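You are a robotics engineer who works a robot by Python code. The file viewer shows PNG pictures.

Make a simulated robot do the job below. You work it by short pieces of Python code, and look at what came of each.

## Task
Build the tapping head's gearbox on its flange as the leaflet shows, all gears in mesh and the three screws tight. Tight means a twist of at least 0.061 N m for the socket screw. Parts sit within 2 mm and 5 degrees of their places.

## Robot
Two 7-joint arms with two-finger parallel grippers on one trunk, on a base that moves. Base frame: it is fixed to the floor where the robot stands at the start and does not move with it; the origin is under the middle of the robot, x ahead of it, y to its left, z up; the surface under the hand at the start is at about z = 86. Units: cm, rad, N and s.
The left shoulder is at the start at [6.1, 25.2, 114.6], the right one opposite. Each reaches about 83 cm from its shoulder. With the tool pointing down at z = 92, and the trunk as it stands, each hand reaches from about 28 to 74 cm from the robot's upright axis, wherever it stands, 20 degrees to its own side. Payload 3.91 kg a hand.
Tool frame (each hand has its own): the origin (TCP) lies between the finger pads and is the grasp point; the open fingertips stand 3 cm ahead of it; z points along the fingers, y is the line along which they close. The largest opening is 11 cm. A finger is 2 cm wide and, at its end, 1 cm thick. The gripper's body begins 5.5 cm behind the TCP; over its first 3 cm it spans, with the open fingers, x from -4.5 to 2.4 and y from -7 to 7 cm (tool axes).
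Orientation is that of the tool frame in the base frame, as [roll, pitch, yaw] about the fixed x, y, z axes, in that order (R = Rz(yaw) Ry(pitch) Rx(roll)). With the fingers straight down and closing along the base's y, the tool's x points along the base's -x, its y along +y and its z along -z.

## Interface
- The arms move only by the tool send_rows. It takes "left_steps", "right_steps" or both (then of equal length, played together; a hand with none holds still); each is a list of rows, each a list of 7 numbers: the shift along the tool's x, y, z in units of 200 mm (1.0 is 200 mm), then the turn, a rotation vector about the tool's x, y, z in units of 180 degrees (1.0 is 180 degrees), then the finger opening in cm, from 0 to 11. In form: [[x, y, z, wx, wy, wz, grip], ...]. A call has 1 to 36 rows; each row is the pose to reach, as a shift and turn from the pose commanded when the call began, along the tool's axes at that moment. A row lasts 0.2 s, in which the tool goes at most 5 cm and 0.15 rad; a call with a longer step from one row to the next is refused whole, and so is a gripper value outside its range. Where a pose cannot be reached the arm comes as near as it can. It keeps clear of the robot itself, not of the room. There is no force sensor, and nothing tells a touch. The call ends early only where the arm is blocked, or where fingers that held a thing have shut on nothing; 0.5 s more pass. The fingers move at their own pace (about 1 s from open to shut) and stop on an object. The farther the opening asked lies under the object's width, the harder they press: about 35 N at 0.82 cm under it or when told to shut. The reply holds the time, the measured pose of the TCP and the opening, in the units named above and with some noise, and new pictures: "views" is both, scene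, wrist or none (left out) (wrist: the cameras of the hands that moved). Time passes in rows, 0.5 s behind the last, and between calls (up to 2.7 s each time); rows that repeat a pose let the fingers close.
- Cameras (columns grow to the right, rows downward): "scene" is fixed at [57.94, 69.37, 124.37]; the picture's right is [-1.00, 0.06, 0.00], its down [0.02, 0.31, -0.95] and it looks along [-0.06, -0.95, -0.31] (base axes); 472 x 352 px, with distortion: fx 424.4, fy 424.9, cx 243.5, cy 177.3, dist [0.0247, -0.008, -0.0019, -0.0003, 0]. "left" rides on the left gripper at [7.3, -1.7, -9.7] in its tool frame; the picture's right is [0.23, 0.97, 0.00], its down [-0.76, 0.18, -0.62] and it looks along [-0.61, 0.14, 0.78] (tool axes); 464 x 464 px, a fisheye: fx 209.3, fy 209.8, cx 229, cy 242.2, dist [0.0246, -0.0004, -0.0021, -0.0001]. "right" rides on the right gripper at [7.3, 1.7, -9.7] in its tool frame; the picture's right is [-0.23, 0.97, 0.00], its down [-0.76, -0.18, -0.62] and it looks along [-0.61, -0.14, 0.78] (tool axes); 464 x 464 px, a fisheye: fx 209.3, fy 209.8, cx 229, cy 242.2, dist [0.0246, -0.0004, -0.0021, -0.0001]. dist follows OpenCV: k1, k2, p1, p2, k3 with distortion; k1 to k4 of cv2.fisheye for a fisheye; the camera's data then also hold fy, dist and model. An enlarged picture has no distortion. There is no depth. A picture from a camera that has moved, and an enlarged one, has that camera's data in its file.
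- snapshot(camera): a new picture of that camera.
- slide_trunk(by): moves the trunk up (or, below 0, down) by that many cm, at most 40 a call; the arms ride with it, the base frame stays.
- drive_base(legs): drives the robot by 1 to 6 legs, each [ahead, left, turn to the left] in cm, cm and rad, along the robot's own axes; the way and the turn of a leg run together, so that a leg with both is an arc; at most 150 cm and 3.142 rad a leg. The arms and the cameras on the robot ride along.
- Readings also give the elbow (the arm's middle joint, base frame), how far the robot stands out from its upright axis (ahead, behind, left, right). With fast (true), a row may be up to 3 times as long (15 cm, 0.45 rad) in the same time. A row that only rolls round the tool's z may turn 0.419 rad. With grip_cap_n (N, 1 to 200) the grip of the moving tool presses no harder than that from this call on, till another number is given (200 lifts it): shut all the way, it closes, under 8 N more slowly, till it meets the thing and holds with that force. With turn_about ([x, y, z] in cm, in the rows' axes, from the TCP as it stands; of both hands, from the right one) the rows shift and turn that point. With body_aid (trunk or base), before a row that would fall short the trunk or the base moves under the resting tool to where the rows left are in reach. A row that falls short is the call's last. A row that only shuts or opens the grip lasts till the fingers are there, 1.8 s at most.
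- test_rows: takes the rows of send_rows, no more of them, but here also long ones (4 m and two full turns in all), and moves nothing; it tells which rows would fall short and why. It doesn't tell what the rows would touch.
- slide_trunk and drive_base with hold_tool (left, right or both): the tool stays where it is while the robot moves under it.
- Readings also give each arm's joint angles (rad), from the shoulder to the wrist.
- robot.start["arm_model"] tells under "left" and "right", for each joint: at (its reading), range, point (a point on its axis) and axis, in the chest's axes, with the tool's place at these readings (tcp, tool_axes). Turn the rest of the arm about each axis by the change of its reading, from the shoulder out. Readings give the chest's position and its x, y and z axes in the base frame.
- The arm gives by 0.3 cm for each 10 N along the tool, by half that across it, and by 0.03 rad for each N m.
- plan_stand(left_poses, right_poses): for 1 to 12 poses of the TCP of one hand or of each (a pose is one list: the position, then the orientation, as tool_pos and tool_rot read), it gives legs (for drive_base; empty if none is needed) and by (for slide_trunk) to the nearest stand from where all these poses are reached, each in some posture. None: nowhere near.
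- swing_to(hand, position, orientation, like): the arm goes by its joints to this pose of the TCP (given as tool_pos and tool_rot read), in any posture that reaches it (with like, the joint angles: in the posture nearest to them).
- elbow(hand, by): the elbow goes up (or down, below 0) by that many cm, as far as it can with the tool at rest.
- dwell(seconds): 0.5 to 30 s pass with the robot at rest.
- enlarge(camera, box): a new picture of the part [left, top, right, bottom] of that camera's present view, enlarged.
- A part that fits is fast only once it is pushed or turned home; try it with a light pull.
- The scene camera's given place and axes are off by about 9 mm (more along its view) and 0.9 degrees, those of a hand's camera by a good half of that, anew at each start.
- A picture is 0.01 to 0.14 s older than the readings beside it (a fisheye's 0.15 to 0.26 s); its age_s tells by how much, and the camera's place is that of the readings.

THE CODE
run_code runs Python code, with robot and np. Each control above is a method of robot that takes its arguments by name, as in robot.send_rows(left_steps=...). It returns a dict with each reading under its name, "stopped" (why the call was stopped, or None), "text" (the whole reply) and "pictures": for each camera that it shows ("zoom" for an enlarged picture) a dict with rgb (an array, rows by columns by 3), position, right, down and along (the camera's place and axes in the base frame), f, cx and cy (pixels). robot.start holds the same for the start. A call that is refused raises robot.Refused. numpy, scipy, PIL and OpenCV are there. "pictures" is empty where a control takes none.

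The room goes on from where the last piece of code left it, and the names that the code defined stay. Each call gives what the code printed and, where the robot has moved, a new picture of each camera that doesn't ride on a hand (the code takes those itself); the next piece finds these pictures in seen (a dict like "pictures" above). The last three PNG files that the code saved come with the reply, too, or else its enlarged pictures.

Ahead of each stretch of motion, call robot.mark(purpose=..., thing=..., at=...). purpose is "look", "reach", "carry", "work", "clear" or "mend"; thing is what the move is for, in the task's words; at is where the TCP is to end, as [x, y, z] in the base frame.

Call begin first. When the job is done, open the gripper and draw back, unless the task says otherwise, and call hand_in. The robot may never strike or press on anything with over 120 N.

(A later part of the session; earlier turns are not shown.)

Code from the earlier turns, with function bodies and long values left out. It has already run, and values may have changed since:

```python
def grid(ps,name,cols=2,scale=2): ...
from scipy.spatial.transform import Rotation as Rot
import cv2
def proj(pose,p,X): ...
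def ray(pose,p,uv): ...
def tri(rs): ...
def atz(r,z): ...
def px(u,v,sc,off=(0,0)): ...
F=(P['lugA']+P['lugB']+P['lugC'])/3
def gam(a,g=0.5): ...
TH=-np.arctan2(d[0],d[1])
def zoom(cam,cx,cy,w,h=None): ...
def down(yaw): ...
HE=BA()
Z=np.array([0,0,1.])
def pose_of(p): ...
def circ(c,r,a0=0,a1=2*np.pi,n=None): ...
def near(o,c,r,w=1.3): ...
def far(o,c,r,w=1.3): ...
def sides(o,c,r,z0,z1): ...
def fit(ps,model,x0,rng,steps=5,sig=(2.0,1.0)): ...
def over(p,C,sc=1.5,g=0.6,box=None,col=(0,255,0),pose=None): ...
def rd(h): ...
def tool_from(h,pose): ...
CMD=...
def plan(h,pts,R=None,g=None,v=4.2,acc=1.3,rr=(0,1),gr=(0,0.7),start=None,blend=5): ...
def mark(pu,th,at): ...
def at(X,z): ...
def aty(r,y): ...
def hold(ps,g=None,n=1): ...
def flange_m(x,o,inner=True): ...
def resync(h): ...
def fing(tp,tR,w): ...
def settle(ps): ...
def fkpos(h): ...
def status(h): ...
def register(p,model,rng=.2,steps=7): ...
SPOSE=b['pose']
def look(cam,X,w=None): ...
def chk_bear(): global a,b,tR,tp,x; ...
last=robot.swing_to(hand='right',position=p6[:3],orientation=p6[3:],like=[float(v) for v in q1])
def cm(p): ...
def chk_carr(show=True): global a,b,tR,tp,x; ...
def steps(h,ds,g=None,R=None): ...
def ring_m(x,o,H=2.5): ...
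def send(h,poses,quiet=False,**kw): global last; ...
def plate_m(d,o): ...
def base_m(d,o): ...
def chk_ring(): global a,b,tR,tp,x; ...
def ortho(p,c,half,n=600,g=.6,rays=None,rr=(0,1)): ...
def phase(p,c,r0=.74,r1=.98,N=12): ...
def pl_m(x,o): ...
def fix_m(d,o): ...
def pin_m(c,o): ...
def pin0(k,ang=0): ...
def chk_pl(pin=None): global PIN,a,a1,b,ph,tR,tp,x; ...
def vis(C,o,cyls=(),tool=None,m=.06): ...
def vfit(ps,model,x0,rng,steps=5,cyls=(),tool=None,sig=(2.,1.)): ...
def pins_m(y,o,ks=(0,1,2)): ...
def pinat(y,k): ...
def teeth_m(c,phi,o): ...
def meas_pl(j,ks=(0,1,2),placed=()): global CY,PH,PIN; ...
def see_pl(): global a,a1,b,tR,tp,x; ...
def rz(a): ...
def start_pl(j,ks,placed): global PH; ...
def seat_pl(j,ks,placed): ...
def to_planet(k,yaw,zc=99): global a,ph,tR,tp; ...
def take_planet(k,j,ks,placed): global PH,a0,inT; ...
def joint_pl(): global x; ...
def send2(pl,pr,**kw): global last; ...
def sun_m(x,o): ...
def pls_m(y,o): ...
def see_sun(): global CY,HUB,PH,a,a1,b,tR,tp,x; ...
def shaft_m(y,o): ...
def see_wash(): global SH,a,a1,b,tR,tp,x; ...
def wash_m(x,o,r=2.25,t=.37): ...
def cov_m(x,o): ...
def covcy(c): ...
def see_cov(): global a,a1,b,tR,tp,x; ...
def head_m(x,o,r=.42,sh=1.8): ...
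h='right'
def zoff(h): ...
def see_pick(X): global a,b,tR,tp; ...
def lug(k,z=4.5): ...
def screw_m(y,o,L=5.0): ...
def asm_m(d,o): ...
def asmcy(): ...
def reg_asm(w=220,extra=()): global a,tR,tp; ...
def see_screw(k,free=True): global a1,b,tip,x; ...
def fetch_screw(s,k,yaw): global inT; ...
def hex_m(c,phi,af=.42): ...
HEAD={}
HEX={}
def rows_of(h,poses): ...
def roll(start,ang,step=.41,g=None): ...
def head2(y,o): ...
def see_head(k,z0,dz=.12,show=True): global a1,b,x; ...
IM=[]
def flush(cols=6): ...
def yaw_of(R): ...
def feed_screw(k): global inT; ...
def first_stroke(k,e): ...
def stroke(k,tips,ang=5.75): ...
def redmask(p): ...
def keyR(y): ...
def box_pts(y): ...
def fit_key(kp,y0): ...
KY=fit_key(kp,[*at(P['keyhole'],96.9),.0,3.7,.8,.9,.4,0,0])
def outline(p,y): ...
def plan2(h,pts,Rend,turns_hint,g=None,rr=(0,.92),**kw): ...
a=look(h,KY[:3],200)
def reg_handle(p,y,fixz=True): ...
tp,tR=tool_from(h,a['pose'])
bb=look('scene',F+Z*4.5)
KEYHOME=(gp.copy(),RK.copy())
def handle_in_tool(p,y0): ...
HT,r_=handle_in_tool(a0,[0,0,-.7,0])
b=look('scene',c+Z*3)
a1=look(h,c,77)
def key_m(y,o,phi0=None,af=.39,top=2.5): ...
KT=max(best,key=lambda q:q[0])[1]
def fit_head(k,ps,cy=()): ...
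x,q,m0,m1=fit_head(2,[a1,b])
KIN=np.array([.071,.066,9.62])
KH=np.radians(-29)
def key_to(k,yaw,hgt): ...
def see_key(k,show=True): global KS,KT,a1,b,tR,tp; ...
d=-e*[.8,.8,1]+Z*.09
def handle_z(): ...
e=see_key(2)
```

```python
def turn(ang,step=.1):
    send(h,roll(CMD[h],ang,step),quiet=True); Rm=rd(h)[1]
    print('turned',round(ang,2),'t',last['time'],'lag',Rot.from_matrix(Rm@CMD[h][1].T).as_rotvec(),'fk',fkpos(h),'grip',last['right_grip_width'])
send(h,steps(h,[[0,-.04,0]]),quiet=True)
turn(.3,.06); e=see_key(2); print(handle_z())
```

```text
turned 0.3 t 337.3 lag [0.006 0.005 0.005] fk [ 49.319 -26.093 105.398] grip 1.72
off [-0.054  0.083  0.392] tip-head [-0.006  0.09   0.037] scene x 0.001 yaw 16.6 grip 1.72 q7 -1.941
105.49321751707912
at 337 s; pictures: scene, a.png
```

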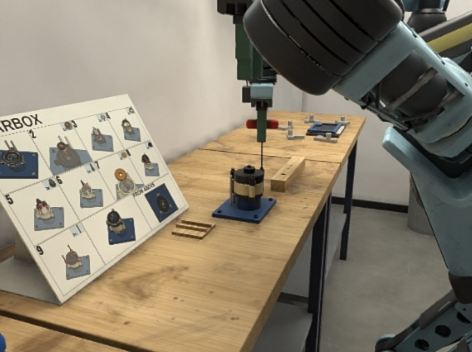

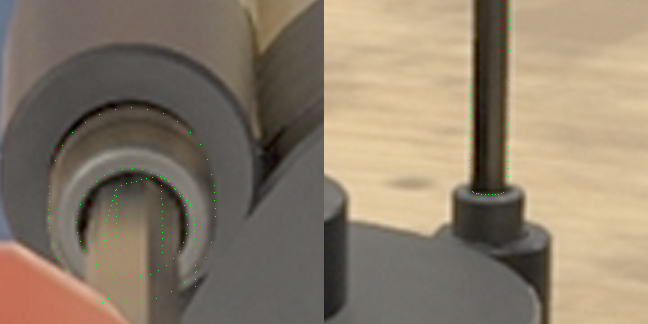

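```python
def handle_angle():
    p=zoom(h,232,232,250); y,r_=handle_in_tool(p,HT); return y,p
def head_h(k):
    bb=look('scene',lug(k)+Z*.5); return fit([bb],lambda y,o:head2(at(HEAD[k],lug(k)[2])+[y[0],0,y[1]],o),[0,.52],.03,5)[1]
def tighten(k,step=.4,maxang=9):
    global pH
    y0,pH0=handle_angle(); w0=last['right_grip_width']; z0=fkpos(h)[2]; tot=0
    while tot<maxang and last['right_joint angles'][6]+step<2.95:
        send(h,roll(CMD[h],step,.3),quiet=True); tot+=step; y,pH=handle_angle(); lag=Rot.from_matrix(rd(h)[1]@CMD[h][1].T).as_rotvec()[2]
        print(round(tot,2),'t',last['time'],'lag',round(lag,3),'grip',last['right_grip_width'],'handle',y,'dz',round(fkpos(h)[2]-z0,2),'head',round(head_h(k),3))
        if last['right_grip_width']-w0>.08 or lag>.02 or abs(y[3]-y0[3])>.04 or fkpos(h)[2]-z0>.2: break
    IM.extend([over(pH0,None,.7,1),over(pH,None,.7,1)]); see_key(k)
send(h,steps(h,[[-.03,0,-.06],[-.05,0,-.1]]),quiet=True); print(fkpos(h),handle_z())
tighten(2)
```

```text
[ 49.266 -26.109 105.424] 105.49624993181463
0.4 t 338.7 lag 0.006 grip 1.72 handle [-0.043 -0.047 -0.428 -0.007] dz 0.02 head 0.538
0.8 t 339.4 lag 0.005 grip 1.72 handle [ 0.105  0.127 -0.849 -0.04 ] dz 0.0 head 0.536
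off [-0.116  0.227  0.317] tip-head [-0.023  0.262 -0.138] scene x 0.006 yaw -29.2 grip 1.72 q7 -1.15
at 339 s; pictures: scene, a.png
```

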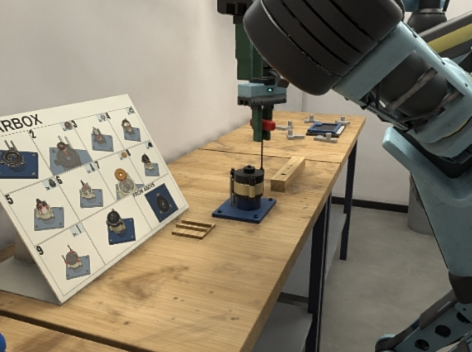

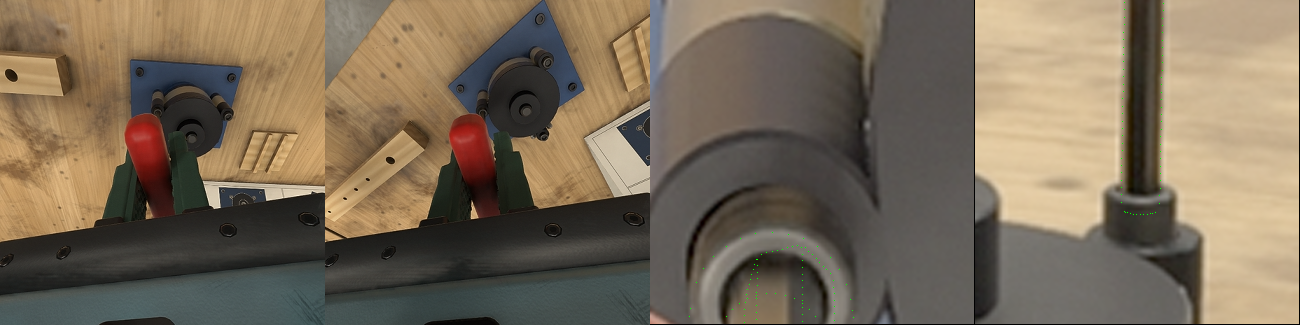

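```python
def handle_end():
    p=zoom(h,232,232,250); v,u=np.nonzero(redmask(p)); s=v<v.min()+30; return np.array([u[s].mean(),v[s].mean()]),p
def tighten(k,step=.4,maxang=9,first=None):
    global pH
    y0,pH0=handle_end(); pH=pH0; w0=last['right_grip_width']; z0=fkpos(h)[2]; tot=0; l0=Rot.from_matrix(rd(h)[1]@CMD[h][1].T).as_rotvec()[2]
    while tot<maxang and last['right_joint angles'][6]+step<2.95:
        s_=first if (first and tot==0) else step
        send(h,roll(CMD[h],s_,.3),quiet=True); tot+=s_; y,pH=handle_end(); lag=Rot.from_matrix(rd(h)[1]@CMD[h][1].T).as_rotvec()[2]
        print(round(tot,2),'t',last['time'],'lag',round(lag,3),'grip',last['right_grip_width'],'handle',(y-y0).round(1),'dz',round(fkpos(h)[2]-z0,2),'head',round(head_h(k),3))
        if last['right_grip_width']-w0>.08 or lag-l0>.015 or abs(y[0]-y0[0])>5 or fkpos(h)[2]-z0>.2: break
    IM.extend([over(pH0,None,1.4,1,(116,116,348,348)),over(pH,None,1.4,1,(116,116,348,348))]); see_key(k)
tighten(2)
```

```text
0.4 t 340.1 lag 0.005 grip 1.73 handle [-1.2  0.9] dz 0.03 head 0.541
0.8 t 340.8 lag 0.013 grip 1.86 handle [-4.1  1.3] dz -0.0 head 0.536
off [-0.206  0.191  0.178] tip-head [ 0.001  0.162 -0.278] scene x 0.009 yaw -74.5 grip 1.86 q7 -0.37
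at 341 s; pictures: scene, a.png
```

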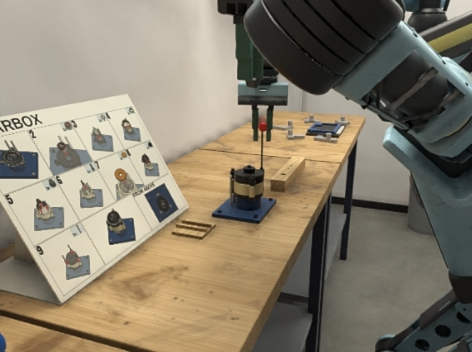

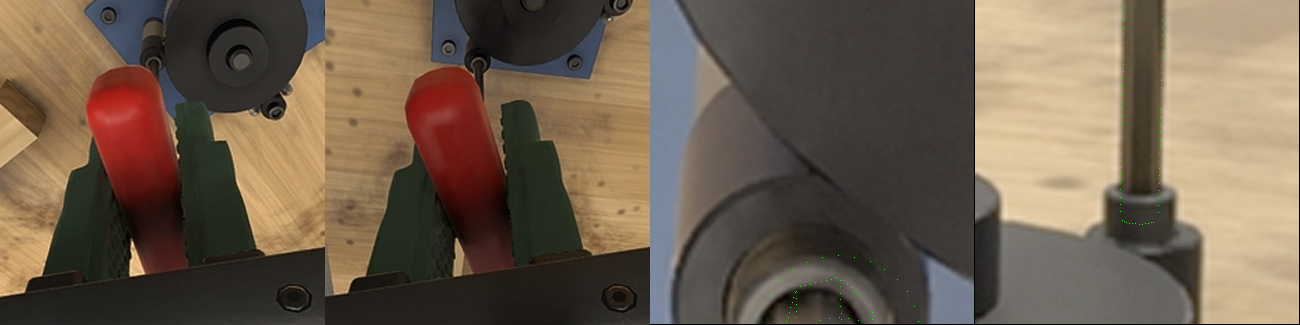

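```python
y0,_=handle_end(); turn(.07,.1); y,pH=handle_end(); print(y-y0)
def vplane(p,c,half,n=400,g=.5):
    s=np.linspace(-half,half,n); U,V=np.meshgrid(s,s); X=np.array(c[:3])+U[...,None]*SPOSE[1][:,0]+V[...,None]*SPOSE[1][:,1]
    uv=proj(pose_of(p),p,X.reshape(-1,3)).reshape(n,n,2).astype(np.float32); return cv2.remap(gam(p['rgb'],g),uv[...,0],uv[...,1],cv2.INTER_CUBIC)
def top_edge(p,k):
    im=vplane(p,at(HEAD[k],lug(k)[2]+.5),.8,160,1)[...,0].astype(float); pr=np.r_[im[40:80,48:54].T,im[40:80,106:112].T].mean(0); hi=pr[:6].mean(); lo=pr[-4:].mean()
    return -((pr-lo)/(hi-lo)).sum()*.01
b=look('scene',lug(2)+Z*.5); print([top_edge(p,2) for p in(bb,b)])
grid([vplane(p,lug(2)+Z*.3,.9) for p in(bb,b)],'a.png',2,1)
```

```text
turned 0.07 t 341.4 lag [0.003 0.002 0.017] fk [ 49.064 -26.086 105.436] grip 1.84
[-1.374 -0.414]
[np.float64(-0.29585261116498124), np.float64(-0.3025369978858351)]
at 341 s; pictures: scene, a.png
```

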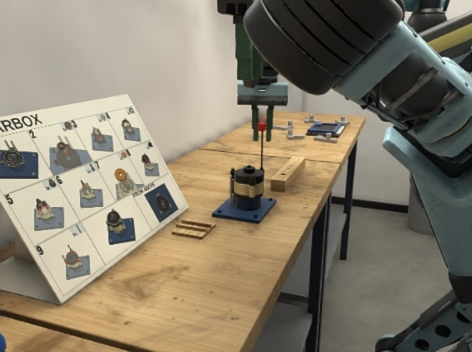

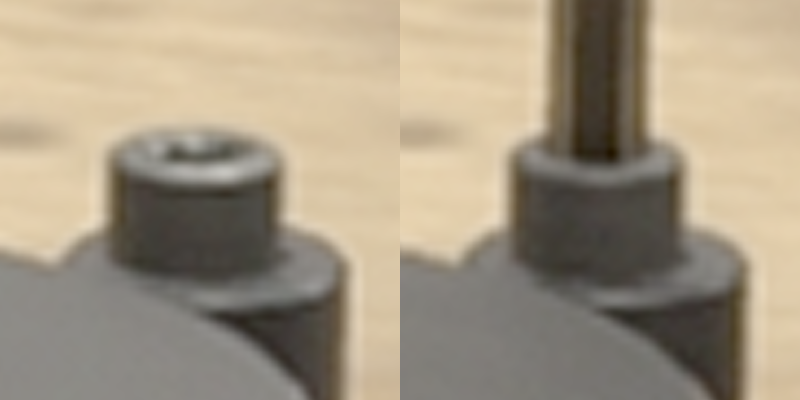

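```python
def key_out():
    mark('clear','hex key',CMD[h][0]+Z*1.9)
    ps=roll(CMD[h],-.09,.2); p,R,g=ps[-1]; return ps+[(p+Z*d,R,g) for d in(.25,.55,.95)]
def hover_key(k,yaw):
    global KIN,x,a1,b,KT
    send(h,key_out(),quiet=True); print('grip',last['right_grip_width'],Rot.from_matrix(rd(h)[1]@CMD[h][1].T).as_rotvec())
    R=down(TH+yaw); tg=HEAD[k]+Z*1.4-R@KIN-[-.03,.08,.05]; mark('reach','screw',tg-Z*1.7)
    send(h,settle(plan(h,[at(CMD[h][0],tg[2]+1),at(tg,tg[2]+1),tg],R,blend=2,rr=(0,1),acc=.7,v=1.2)))
    reg_asm(); c=tp+tR@KIN; b=look('scene',c+Z*3); a1=look(h,c,77); a1['pose']=a['pose']; p0=yaw_of(tR)+KH
    KT=fit([a1,b],lambda y,o:key_m(y,o,p0),[*c,p0],[.12,.12,.12,.04],5,(1.5,.8)); print('off',tp-CMD[h][0],'tip in tool',tR.T@(KT[:3]-tp),'key hex - yaw',np.degrees(KT[3]-yaw_of(tR)))
    x,q,m0,m1=fit_head(k,[a1,b]); print('head',x-lug(k),np.degrees(q[0]),q[1:]); u,v=proj(SPOSE,b,x+Z*.7)
    grid([over(a1,np.vstack([key_m(KT,a1['pose'][0],KT[3]),m0(a1),m1(a1)]),4,.7,(182,175,282,275)),over(b,np.vstack([key_m(KT,SPOSE[0]),m0(b)]),4,.6,(u-50,v-50,u+50,v+50)),ortho(a1,x-Z*.06,.6,400,.8,rays=q[0]+np.arange(6)*np.pi/3,rr=(.3,.45))],'a.png',3,1)
hover_key(1,np.radians(11))
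```

```text
grip 1.82 [-0.001  0.004  0.007]
right t 345.5  cmd [ 52.04 -19.85 106.74] err [-0.17  0.11  0.22] fk err [-0.17 -0.04  0.17] roterr [-0.     0.001 -0.001] grip 1.74 q7 -1.81 chest [14.71, -8.47, 115.49]
off [0.026 0.078 0.053] tip in tool [ 0.176 -0.003  9.729] key hex - yaw -26.64449361090535
head [ 0.035 -0.046  0.576] -33.77960565233702 [ 0.41   0.001 -0.018]
at 346 s; pictures: scene, a.png
```

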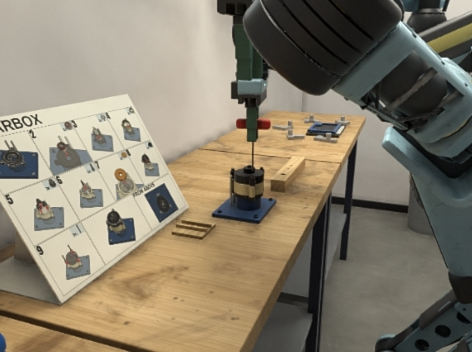

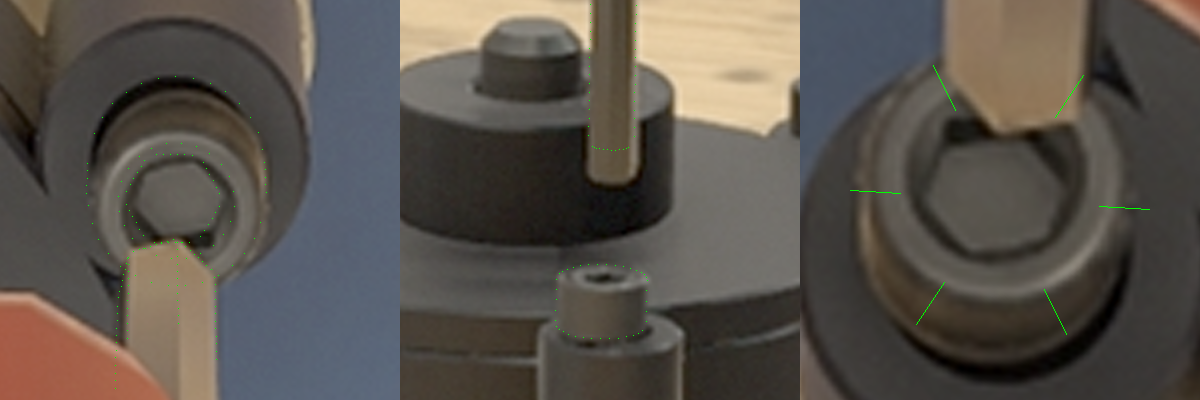

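```python
k=1; u,v=proj(SPOSE,b,x+Z*.7); o0=np.array([int((u-50)*4)/4,int((v-50)*4)/4])
def manual(ph_,ps_): return tri([ray(a1['pose'],a1,np.array([182,175])+px(*ph_,4)),ray(SPOSE,b,o0+px(ps_[0]-400,ps_[1],4))])
H=manual((180,208),(601,276)); c=manual((166,285),(613,177)); print(H-lug(k),c-H)
p0=yaw_of(tR)+KH; KT=fit([a1,b],lambda y,o:key_m(y,o,p0),[*c,p0],[.03,.03,.03,.04],3,(1.2,.8)); print('tip in tool',tR.T@(KT[:3]-tp),'key hex - yaw',np.degrees(KT[3]-yaw_of(tR)),KT[:3]-H)
b2=look('scene',CMD[h][0]-Z*2.5)
grid([over(a1,np.vstack([key_m(KT,a1['pose'][0],KT[3]),circ(H,.27),circ(H,.39)]),4,.7,(182,175,282,275)),over(b,np.vstack([key_m(KT,SPOSE[0]),head2(H,SPOSE[0])]),4,.6,(u-50,v-50,u+50,v+50)),over(b2,None,1.14,.7,(60,0,411,351))],'a.png',3,1)
```

```text
[ 0.056 -0.04   0.568] [-0.062 -0.054  0.957]
tip in tool [ 0.181  0.018 10.038] key hex - yaw -13.549897727549446 [-0.094 -0.003  0.954]
at 346 s; pictures: a.png
```

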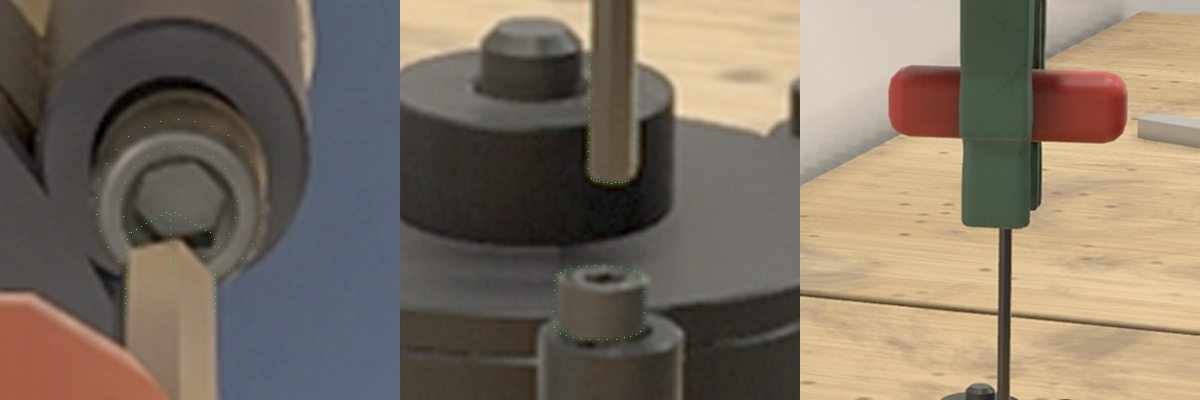

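```python
KIN=atz(ray(HE[h],a1,np.array([182,175])+px(166,285,4)),10.02); print(KIN)
HEAD[1]=lug(1)+[.045,-.04,.565]; HEX[1]=np.radians(-20.5)
d=np.array([.10,.05,-.82]); ps=settle(plan(h,[CMD[h][0]+d],acc=.25,v=.3)); send(h,ps); e=see_key(1); print(e,handle_z())
```

```text
[ 0.08  -0.024 10.02 ]
right t 346.8  cmd [ 52.14 -19.8  105.92] err [-0.16  0.12  0.24] fk err [-0.14  0.02  0.17] roterr [-0.     0.001 -0.001] grip 1.74 q7 -1.808 chest [14.71, -8.46, 115.49]
off [ 0.071  0.044 -0.135] tip-head [ 0.121 -0.061 -0.033] scene x 0.004 yaw 10.9 grip 1.74 q7 -1.808
[ 0.043 -0.061 -0.033] 105.87503320324248
at 347 s; pictures: scene, a.png
```

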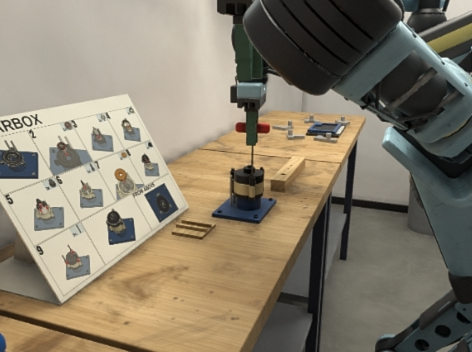

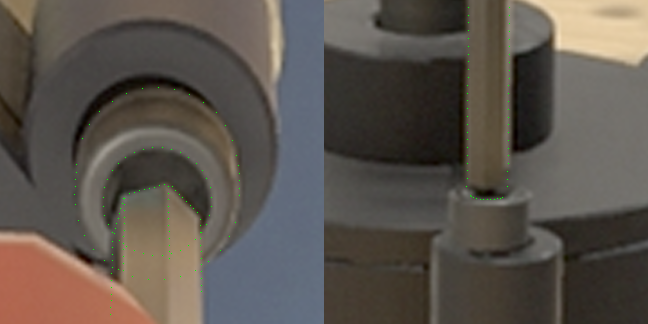

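```python
mark('work','screw',CMD[h][0]-Z*.45); print(fkpos(h))
send(h,steps(h,[[0,.01,-.1],[0,.02,-.22],[0,.02,-.35],[0,.02,-.45],[0,.02,-.48]]),quiet=True); print(fkpos(h),handle_z()); e=see_key(1,False)
if np.linalg.norm(e[:2])<.15:
    turn(.2,.06); print(handle_z()); e=see_key(1,False)
flush()
```

```text
[ 52.007 -19.785 106.084]
[ 51.993 -19.727 105.892] 105.68825644921033
off [-0.039  0.014  0.244] tip-head [ 0.034 -0.029 -0.134] scene x -0.028 yaw 11.0 grip 1.74 q7 -1.808
turned 0.2 t 349.2 lag [0.005 0.004 0.002] fk [ 52.082 -19.664 105.901] grip 1.74
105.69872600384119
off [0.057 0.024 0.252] tip-head [ 0.104 -0.015 -0.126] scene x 0.008 yaw -0.4 grip 1.74 q7 -1.621
at 349 s; pictures: scene, a.png
```

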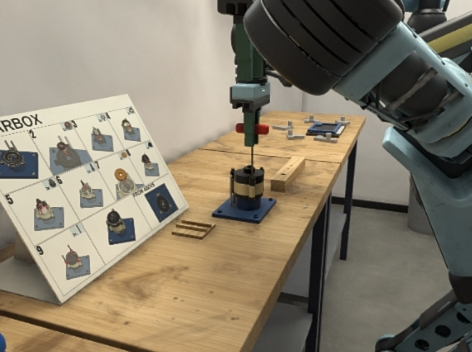

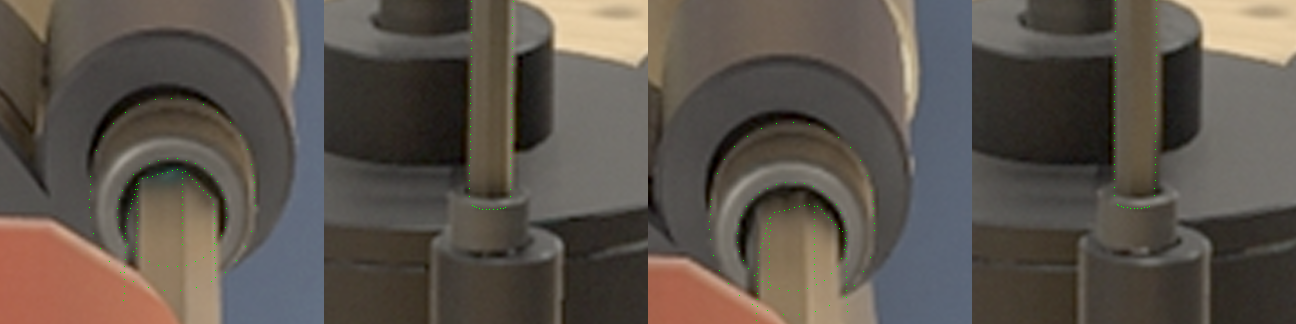

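```python
def seek(k,n=5,step=.25):
    z0=fkpos(h)[2]
    for i in range(n):
        turn(step,.06); hz=handle_z(); print('handle z',round(hz,2),'head',round(head_h(k),3))
        if hz<105.6: break
    see_key(k)
seek(1)
```

```text
turned 0.25 t 350.6 lag [-0.003  0.001  0.006] fk [ 52.021 -19.623 105.672] grip 1.74
handle z 105.52 head 0.46
off [0.019 0.051 0.081] tip-head [ 0.094 -0.047 -0.297] scene x -0.008 yaw -14.5 grip 1.74 q7 -1.368
at 351 s; pictures: scene, a.png
```

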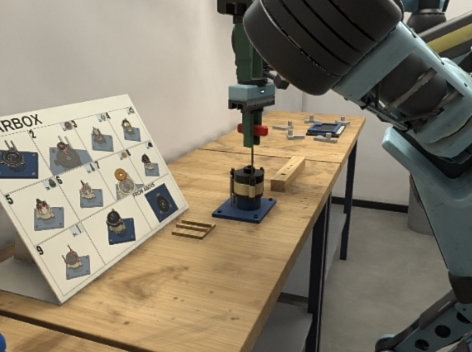

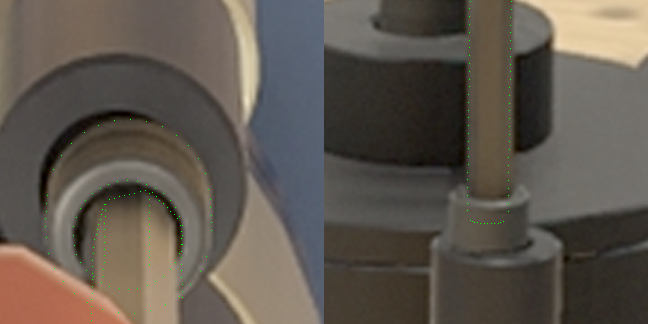

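```python
send(h,steps(h,[[-.02,0,-.07],[-.04,0,-.14]]),quiet=True); print(fkpos(h),handle_z())
tighten(1)
```

```text
[ 52.039 -19.718 105.751] 105.50895724887495
0.4 t 352.1 lag 0.0 grip 1.74 handle [0.4 1.7] dz -0.08 head 0.542
0.8 t 352.9 lag 0.001 grip 1.74 handle [ 1.9 -1. ] dz -0.04 head 0.542
1.2 t 353.6 lag 0.002 grip 1.74 handle [ 2.5 -2.6] dz 0.01 head 0.448
1.6 t 354.5 lag -0.003 grip 1.74 handle [ 2.4 -2.4] dz -0.04 head 0.545
2.0 t 355.2 lag 0.001 grip 1.74 handle [ 2.4 -1.9] dz -0.08 head 0.538
2.4 t 356.1 lag 0.0 grip 1.74 handle [ 2.3 -2.1] dz 0.01 head 0.544
2.8 t 356.8 lag 0.003 grip 1.74 handle [ 2.3 -2.7] dz -0.08 head 0.544
3.2 t 357.7 lag 0.003 grip 1.74 handle [ 2.1 -2.8] dz -0.03 head 0.464
3.6 t 358.4 lag 0.004 grip 1.74 handle [ 1.8 -2.7] dz -0.07 head 0.544
4.0 t 359.1 lag 0.005 grip 1.75 handle [ 0.6 -2. ] dz -0.03 head 0.449
4.4 t 359.8 lag 0.006 grip 1.8 handle [-2.  -1.8] dz -0.06 head 0.453
off [ 0.349 -0.034  0.022] tip-head [ 0.441 -0.143 -0.497] scene x 0.399 yaw 93.4 grip 1.8 q7 2.873
at 360 s; pictures: scene, a.png
```

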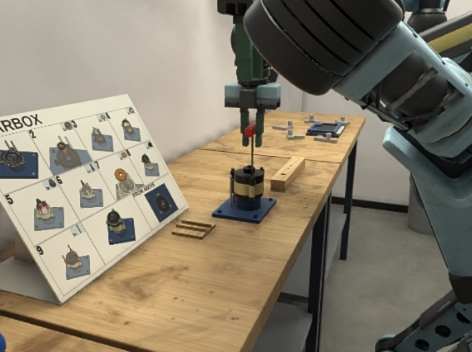

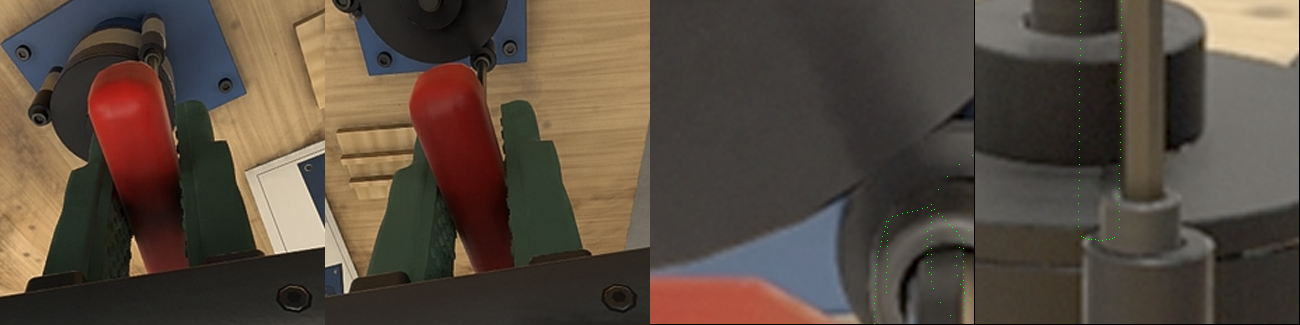

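```python
y0,_=handle_end(); print(last['text'][last['text'].find('right joints allow'):][:72])
turn(.11,.08); y,pH=handle_end(); print(y-y0,last['right_joint angles'])
b=look('scene',lug(1)+Z*.5); grid([vplane(p,lug(1)+Z*.3,.9,300) for p in(bb,b)],'a.png',2,1)
```

```text
right joints allow a turn about the tool's z of: [0.349, -5.934]
trunk t
turned 0.11 t 360.4 lag [0.008 0.006 0.007] fk [ 51.948 -19.718 105.732] grip 1.86
[-1.946  1.63 ] [2.602, 0.066, -1.932, 1.632, -0.974, 1.267, 2.971]
at 360 s; pictures: scene, a.png
```

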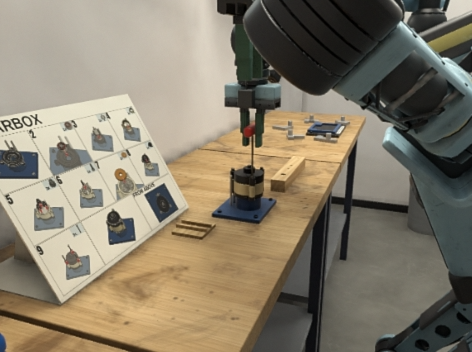

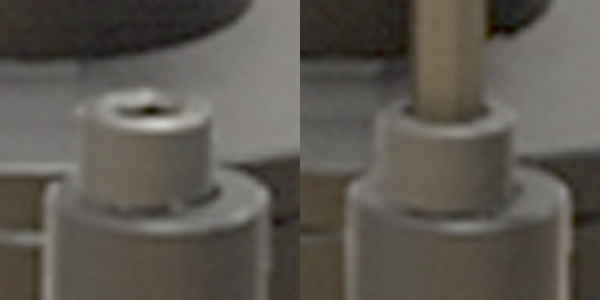

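```python
y0,_=handle_end(); turn(.09,.07); y,pH=handle_end(); print(y-y0,last['right_joint angles'])
```

```text
turned 0.09 t 361.3 lag [0.006 0.005 0.007] fk [ 51.867 -19.556 105.564] grip 1.88
[-2.358  1.063] [2.677, 0.031, -2.023, 1.634, -0.876, 1.194, 3.009]
at 361 s; pictures: scene, 830_zoom.png, 833_zoom.png
```

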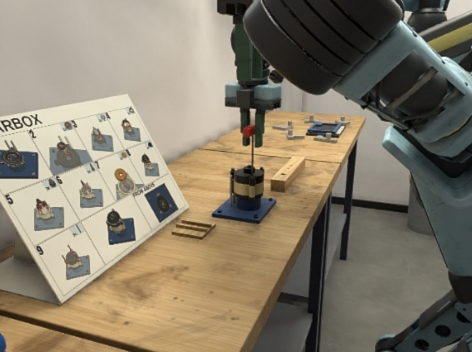

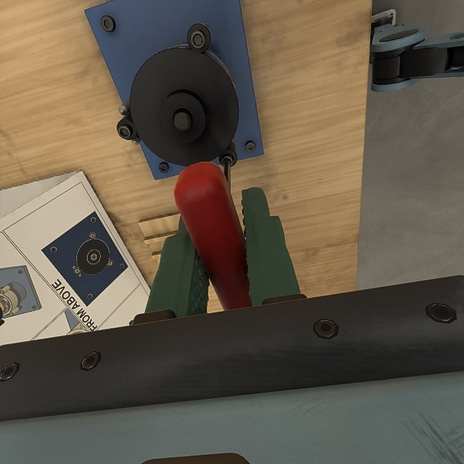

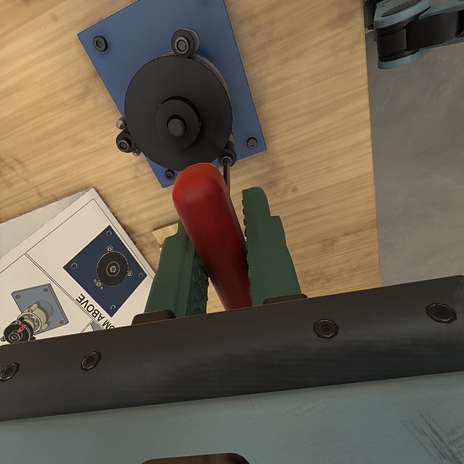

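```python
mark('clear','hex key',CMD[h][0]+Z*1.9)
print(y); turn(-.12,.1); y,pH=handle_end(); print(y); grid([over(pH,None,.6,1)],'a.png',1,1)
```

```text
[197.858 179.357]
turned -0.12 t 362.2 lag [ 0.01   0.004 -0.009] fk [ 51.916 -19.578 105.617] grip 1.72
[204.858 178.59 ]
at 362 s; pictures: scene, a.png
```

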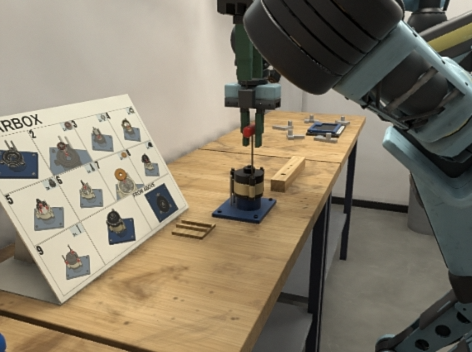

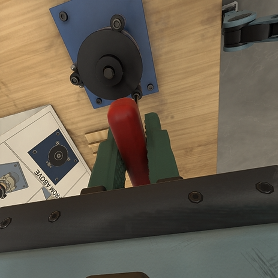

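```python
k=0; HEAD[0]=lug(0)+[.02,0,.53]; R=down(TH+np.radians(-46)); tg=HEAD[0]+Z*1.5-R@KIN-[-.03,.08,.05]
send(h,steps(h,[Z*.2,Z*.45,Z*.8,Z*1.3]),quiet=True); print(last['right_grip_width'])
mark('reach','screw',tg-Z*1.8)
ps=settle(plan2(h,[at(CMD[h][0],tg[2]+.9),at(tg,tg[2]+.9),tg],R,-3.9,blend=2,rr=(0,1),acc=.7,v=1.2)); print(len(ps)); send(h,ps)
reg_asm(); c=tp+tR@KIN; b=look('scene',c+Z*3); a1=look(h,c,77); a1['pose']=a['pose']; p0=yaw_of(tR)+KH; x=HEAD[0]
u,v=proj(SPOSE,b,x+Z*.7); o0=np.array([int((u-50)*4)/4,int((v-50)*4)/4]); print('off',tp-CMD[h][0],c-x)
grid([over(a1,np.vstack([key_m([*c,p0],a1['pose'][0],p0),circ(x,.27),circ(x,.39)]),4,.7,(182,175,282,275)),over(b,np.vstack([key_m(c,SPOSE[0]),head2(x,SPOSE[0])]),4,.6,(u-50,v-50,u+50,v+50)),ortho(a1,x-Z*.06,.6,400,.8,rays=np.radians(-11.7)+np.arange(6)*np.pi/3,rr=(.3,.45))],'a.png',3,1)
```

```text
1.79
29
right t 369.8  cmd [ 56.22 -25.31 107.23] err [-0.04  0.09  0.18] fk err [-0.09  0.24  0.08] roterr [0.005 0.005 0.003] grip 1.76 q7 -1.04 chest [14.74, -8.23, 115.59]
off [ 0.076  0.062 -0.072] [0.077 0.022 1.379]
at 370 s; pictures: scene, a.png
```

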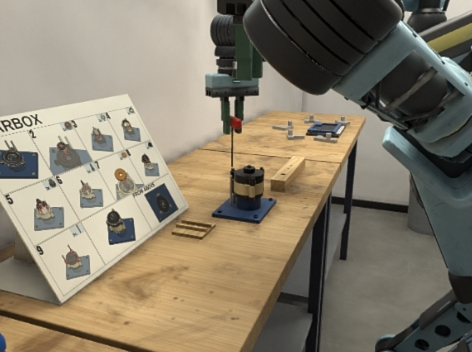

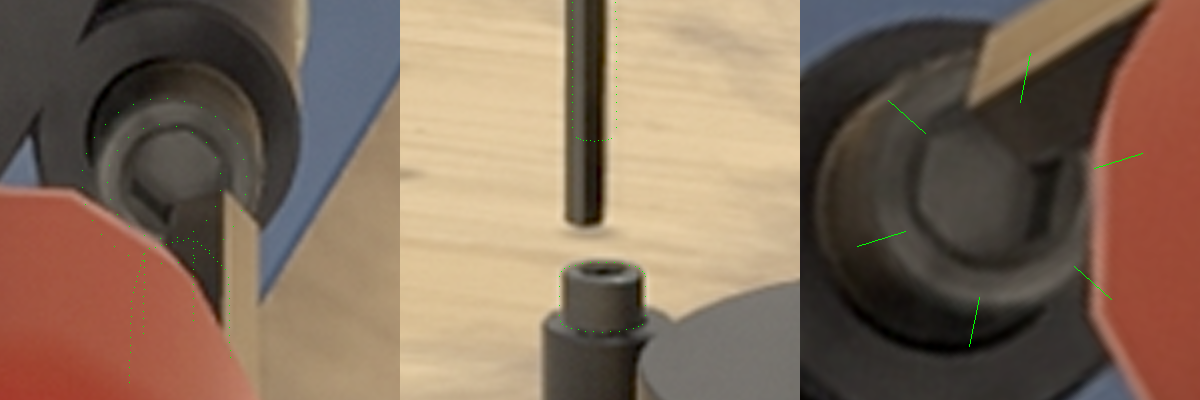

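```python
H=manual((175,177),(602,271)); c=manual((214,236),(585,220)); print(H-lug(0),c-H,tR.T@(c-tp))
KIN=atz(ray(HE[h],a1,np.array([182,175])+px(214,236,4)),(tR.T@(c-tp))[2]); print(KIN,tp+tR@KIN-H); HEAD[0]=H
d=-(c-H)*[.9,.9,1]+Z*.15; send(h,settle(plan(h,[CMD[h][0]+d],acc=.2,v=.25))); e=see_key(0,False); print(e,handle_z())
IM.append(over(look('scene',CMD[h][0]-Z*2.5),None,.92,.7,(60,0,411,351))); flush()
```

```text
[0.044 0.035 0.542] [ 0.18  -0.075  0.497] [-0.028  0.072 10.889]
[-0.045  0.109 10.889] [ 0.221 -0.078  0.497]
right t 370.9  cmd [ 56.06 -25.25 106.88] err [-0.06  0.22  0.24] fk err [-0.15  0.2   0.13] roterr [0.004 0.003 0.002] grip 1.76 q7 -1.03 chest [14.74, -8.23, 115.59]
off [ 0.021  0.114 -0.016] tip-head [-0.008  0.046  0.206] scene x -0.103 yaw -45.9 grip 1.76 q7 -1.03
[-0.071  0.046  0.206] 105.85210730931318
at 371 s; pictures: scene, a.png
```

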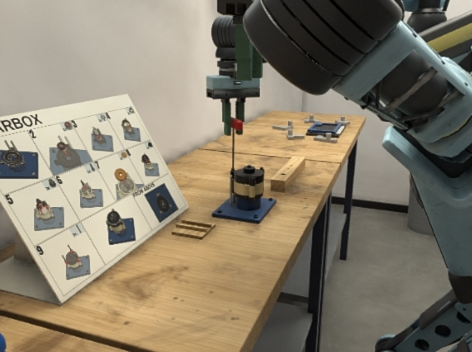

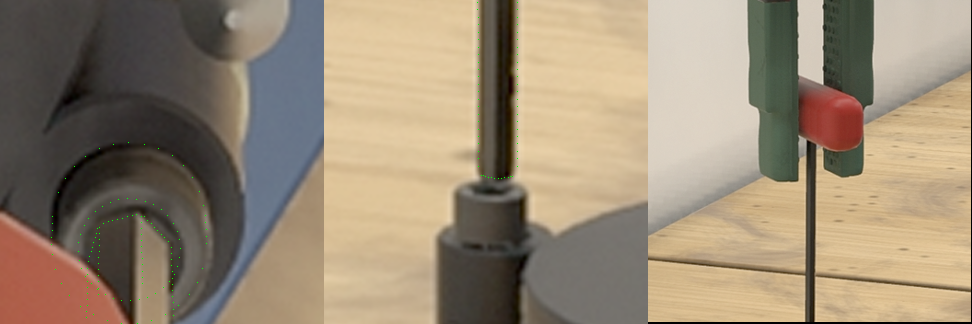

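```python
mark('work','screw',CMD[h][0]-Z*.5); print(fkpos(h))
send(h,steps(h,[[.05,-.02,-.06],[.05,-.02,-.18],[.05,-.02,-.32],[.05,-.02,-.44],[.05,-.02,-.48]]),quiet=True); print(fkpos(h),handle_z()); e=see_key(0)
```

```text
[ 55.903 -25.047 107.018]
[ 56.037 -25.04  106.845] 105.72759186478493
off [0.029 0.106 0.272] tip-head [0.051 0.023 0.013] scene x -0.073 yaw -45.8 grip 1.76 q7 -1.033
at 372 s; pictures: scene, a.png
```

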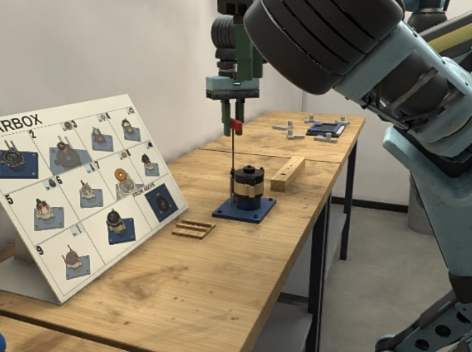

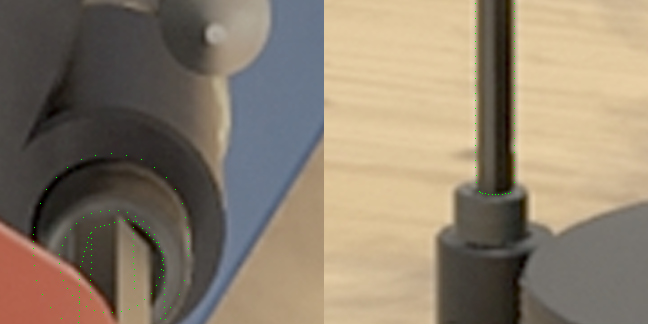

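```python
send(h,steps(h,[[.03,0,0]]),quiet=True); seek(0,4)
```

```text
turned 0.25 t 373.9 lag [0.001 0.003 0.004] fk [ 56.03  -25.03  106.775] grip 1.76
handle z 105.61 head 0.553
turned 0.25 t 375.2 lag [ 0.009 -0.001  0.002] fk [ 56.064 -25.148 106.596] grip 1.76
handle z 105.46 head 0.554
off [0.045 0.07  0.042] tip-head [ 0.122 -0.057 -0.217] scene x -0.019 yaw -74.5 grip 1.76 q7 -0.543
at 375 s; pictures: scene, a.png
```

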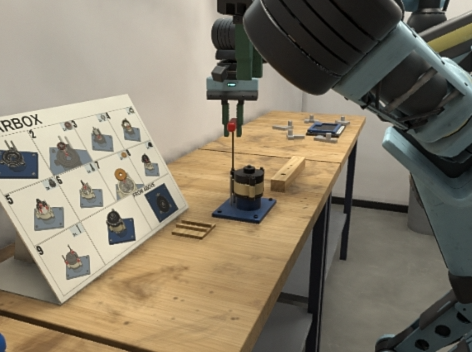

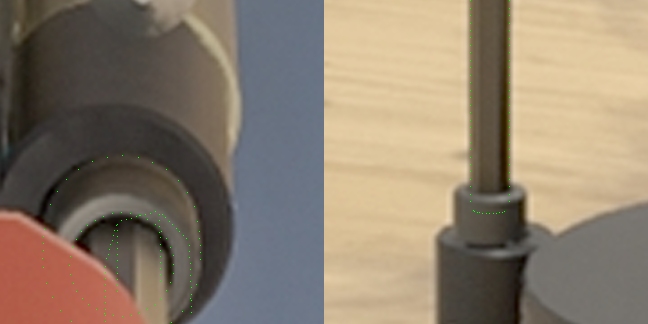

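```python
send(h,steps(h,[[-.01,.02,-.07],[-.02,.04,-.14]]),quiet=True); print(fkpos(h),handle_z(),handle_end()[0])
tighten(0,.4,first=1.0)
```

```text
[ 56.083 -25.17  106.616] 105.42849732521434 [207.81  169.408]
1.0 t 377.0 lag 0.005 grip 1.76 handle [-0.2 -0.8] dz -0.02 head 0.551
1.4 t 377.8 lag 0.004 grip 1.76 handle [-0.2 -0.1] dz -0.02 head 0.535
1.8 t 378.5 lag 0.005 grip 1.76 handle [-0.5 -0.7] dz -0.09 head 0.524
2.2 t 379.2 lag 0.009 grip 1.78 handle [-1.  -0.7] dz -0.02 head 0.534
2.6 t 379.9 lag 0.01 grip 1.82 handle [-3.5  0.4] dz -0.11 head 0.541
3.0 t 380.9 lag 0.009 grip 2.0 handle [-8.9  4.5] dz -0.14 head 0.529
off [ 0.019  0.104 -0.029] tip-head [-0.141  0.073 -0.427] scene x -0.023 yaw 114.1 grip 2.0 q7 2.358
at 381 s; pictures: scene, a.png
```

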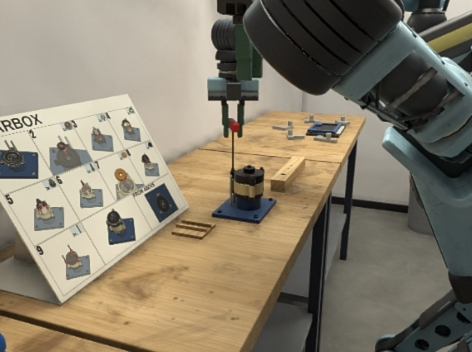

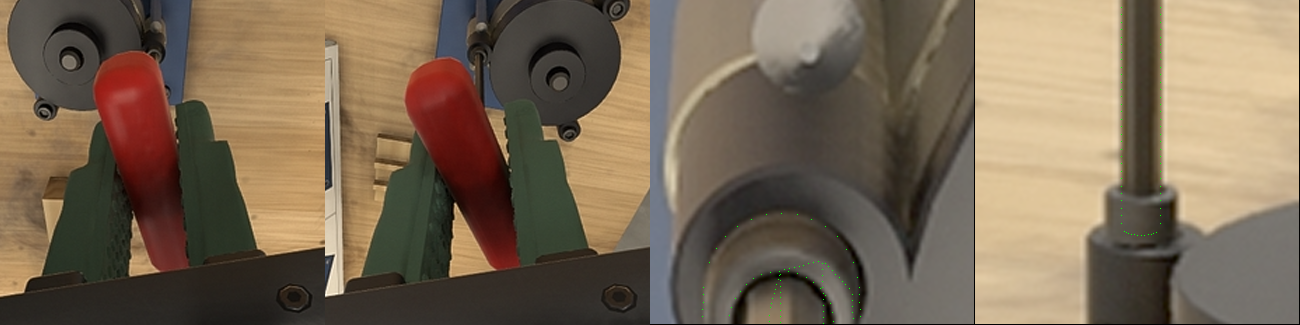

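```python
mark('clear','hex key',CMD[h][0]+Z*1.5)
turn(-.16,.1); print(handle_end()[0],handle_z())
def lift(d):
    send(h,steps(h,[Z*d*.5,Z*d,Z*d]),quiet=True); print('cmd z',CMD[h][0][2].round(2),'fk err',(fkpos(h)-CMD[h][0]).round(2),'handle z',round(handle_z(),2),'end',handle_end()[0].round(1),'grip',last['right_grip_width'],'lag',Rot.from_matrix(rd(h)[1]@CMD[h][1].T).as_rotvec())
lift(.55); e=see_key(0)
```

```text
turned -0.16 t 382.1 lag [-0.     0.001 -0.   ] fk [ 56.011 -25.046 106.496] grip 1.75
[207.755 172.284] 105.40939469028268
cmd z 106.81 fk err [-0.06  0.13 -0.19] handle z 105.38 end [207.8 171.8] grip 1.81 lag [-0.     0.001  0.005]
off [ 0.068  0.054 -0.551] tip-head [-0.115 -0.016 -0.4  ] scene x -0.0 yaw 122.8 grip 1.81 q7 2.215
at 383 s; pictures: scene, a.png
```

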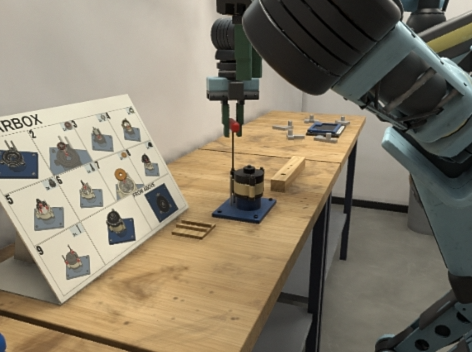

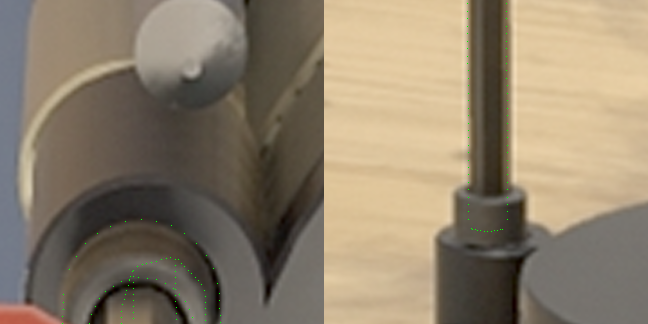

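```python
def free_key(n=4):
    for i in range(n):
        turn(-.035,.1); hz=handle_z(); print('   handle z',round(hz,2),'end',handle_end()[0].round(1))
        if hz>105.58: return True
print(free_key(3)); e=see_key(0)
```

```text
turned -0.04 t 384.2 lag [0.003 0.002 0.004] fk [ 56.123 -25.105 107.074] grip 1.76
   handle z 105.64 end [208.2 169.7]
True
off [ 0.081  0.086 -0.18 ] tip-head [-0.113  0.001 -0.028] scene x -0.037 yaw 124.8 grip 1.76 q7 2.176
at 384 s; pictures: scene, a.png
```

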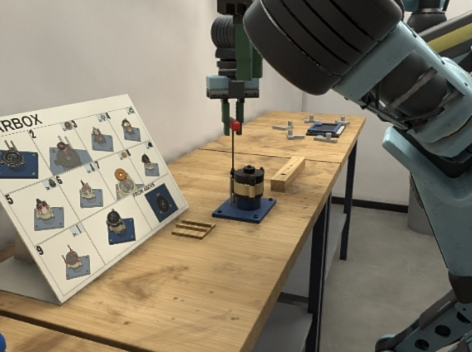

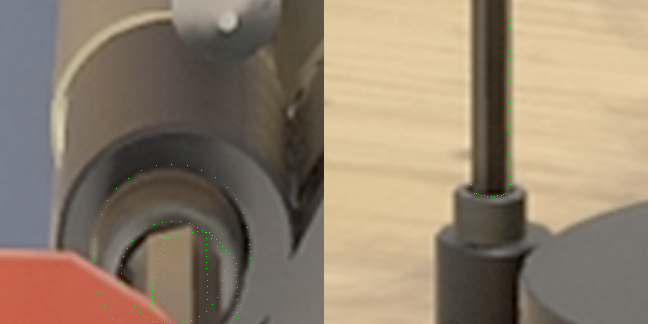

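```python
mark('carry','hex key',KEYHOME[0])
send(h,settle(plan(h,[CMD[h][0]+Z*3.5],acc=.4,v=1.2)))
reg_asm(); ims=[]; YU={0:122.8,1:88.8,2:-73.3}; HP={}
for k in range(3):
    p=look(h,HEAD[k],77); p['pose']=a['pose']; HP[k]=p
    ims.append(ortho(p,at(HEAD[k],lug(k)[2]+.45),.7,420,.55,rays=np.radians(YU[k]-29)+np.arange(6)*np.pi/3,rr=(.45,.65)))
b=look('scene',F+Z*3.5); ims.append(over(b,None,1.8,.55,(110,60,343,293)))
for k in range(3): print(k,fit([b],lambda y,o:head2(lug(k)+[y[0],[0,-.05,.04][k],y[1]],o),[.03,.52],.04,7))
grid(ims,'a.png',4,1)
```

```text
right t 386.5  cmd [ 56.12 -25.23 110.31] err [0.02 0.01 0.22] fk err [0.01 0.16 0.41] roterr [0.001 0.002 0.004] grip 1.76 q7 2.15 chest [14.79, -8.24, 115.67]
0 [0.012 0.532]
1 [0.003 0.524]
2 [0.022 0.531]
at 387 s; pictures: scene, a.png
```

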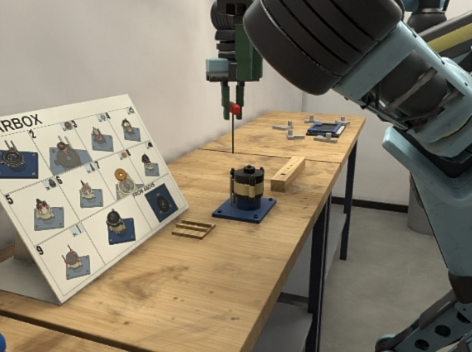

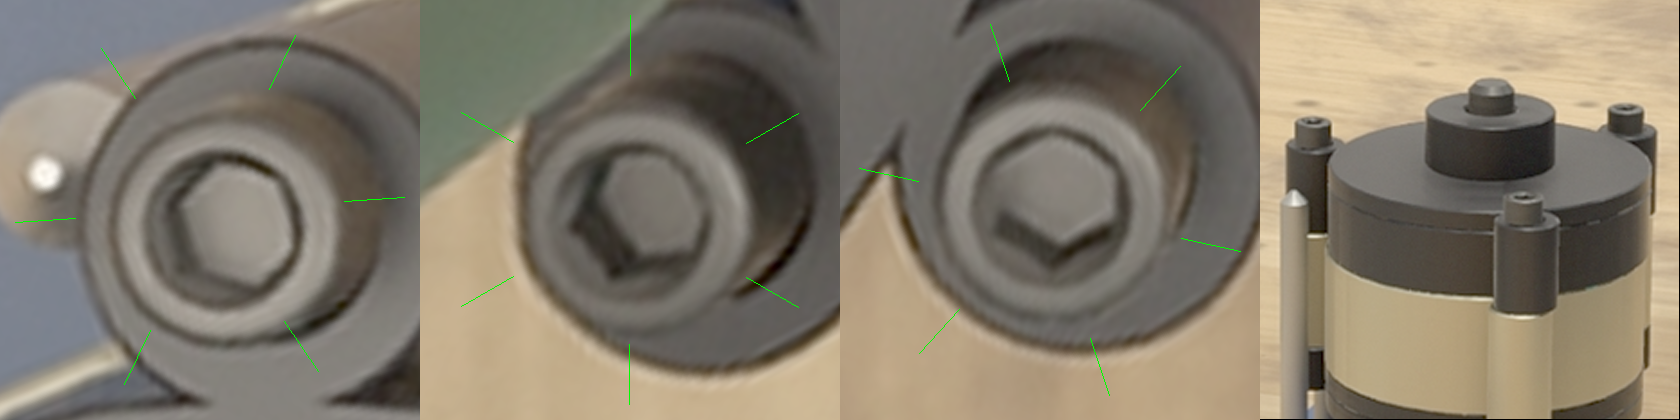

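```python
def hover2(k,yaw,hint,hexang):
    global b,a1,o0,x,c
    R=down(TH+yaw); tg=HEAD[k]+Z*1.4-R@KIN-[0,.08,0]; mark('mend','screw',tg-Z*1.7); zc=max(CMD[h][0][2],tg[2]+1.2)
    ps=settle(plan2(h,([at(CMD[h][0],zc)] if zc>CMD[h][0][2]+.01 else [])+[at(tg,tg[2]+1.2),tg],R,hint,blend=1.5,rr=(0,1),acc=.7,v=1.5)); send(h,ps)
    reg_asm(); c=tp+tR@KIN; b=look('scene',c+Z*3); a1=look(h,c,77); a1['pose']=a['pose']; p0=yaw_of(tR)+KH; x=HEAD[k]
    u,v=proj(SPOSE,b,x+Z*.7); o0=np.array([int((u-50)*4)/4,int((v-50)*4)/4]); print('off',tp-CMD[h][0],c-x)
    grid([over(a1,np.vstack([key_m([*c,p0],a1['pose'][0],p0),circ(x,.27),circ(x,.39)]),4,.7,(182,175,282,275)),over(b,np.vstack([key_m(c,SPOSE[0]),head2(x,SPOSE[0])]),4,.6,(u-50,v-50,u+50,v+50)),ortho(a1,x-Z*.06,.6,400,.6,rays=hexang+np.arange(6)*np.pi/3,rr=(.3,.45))],'a.png',3,1)
hover2(2,np.radians(-91),-2.5,0)
```

```text
right t 390.8  cmd [ 49.2  -26.   108.06] err [-0.05  0.04  0.13] fk err [0.01 0.08 0.29] roterr [0.007 0.001 0.003] grip 1.76 q7 -0.094 chest [14.8, -8.24, 115.67]
off [ 0.194 -0.049  0.022] [ 0.181 -0.076  1.421]
at 391 s; pictures: scene, a.png
```

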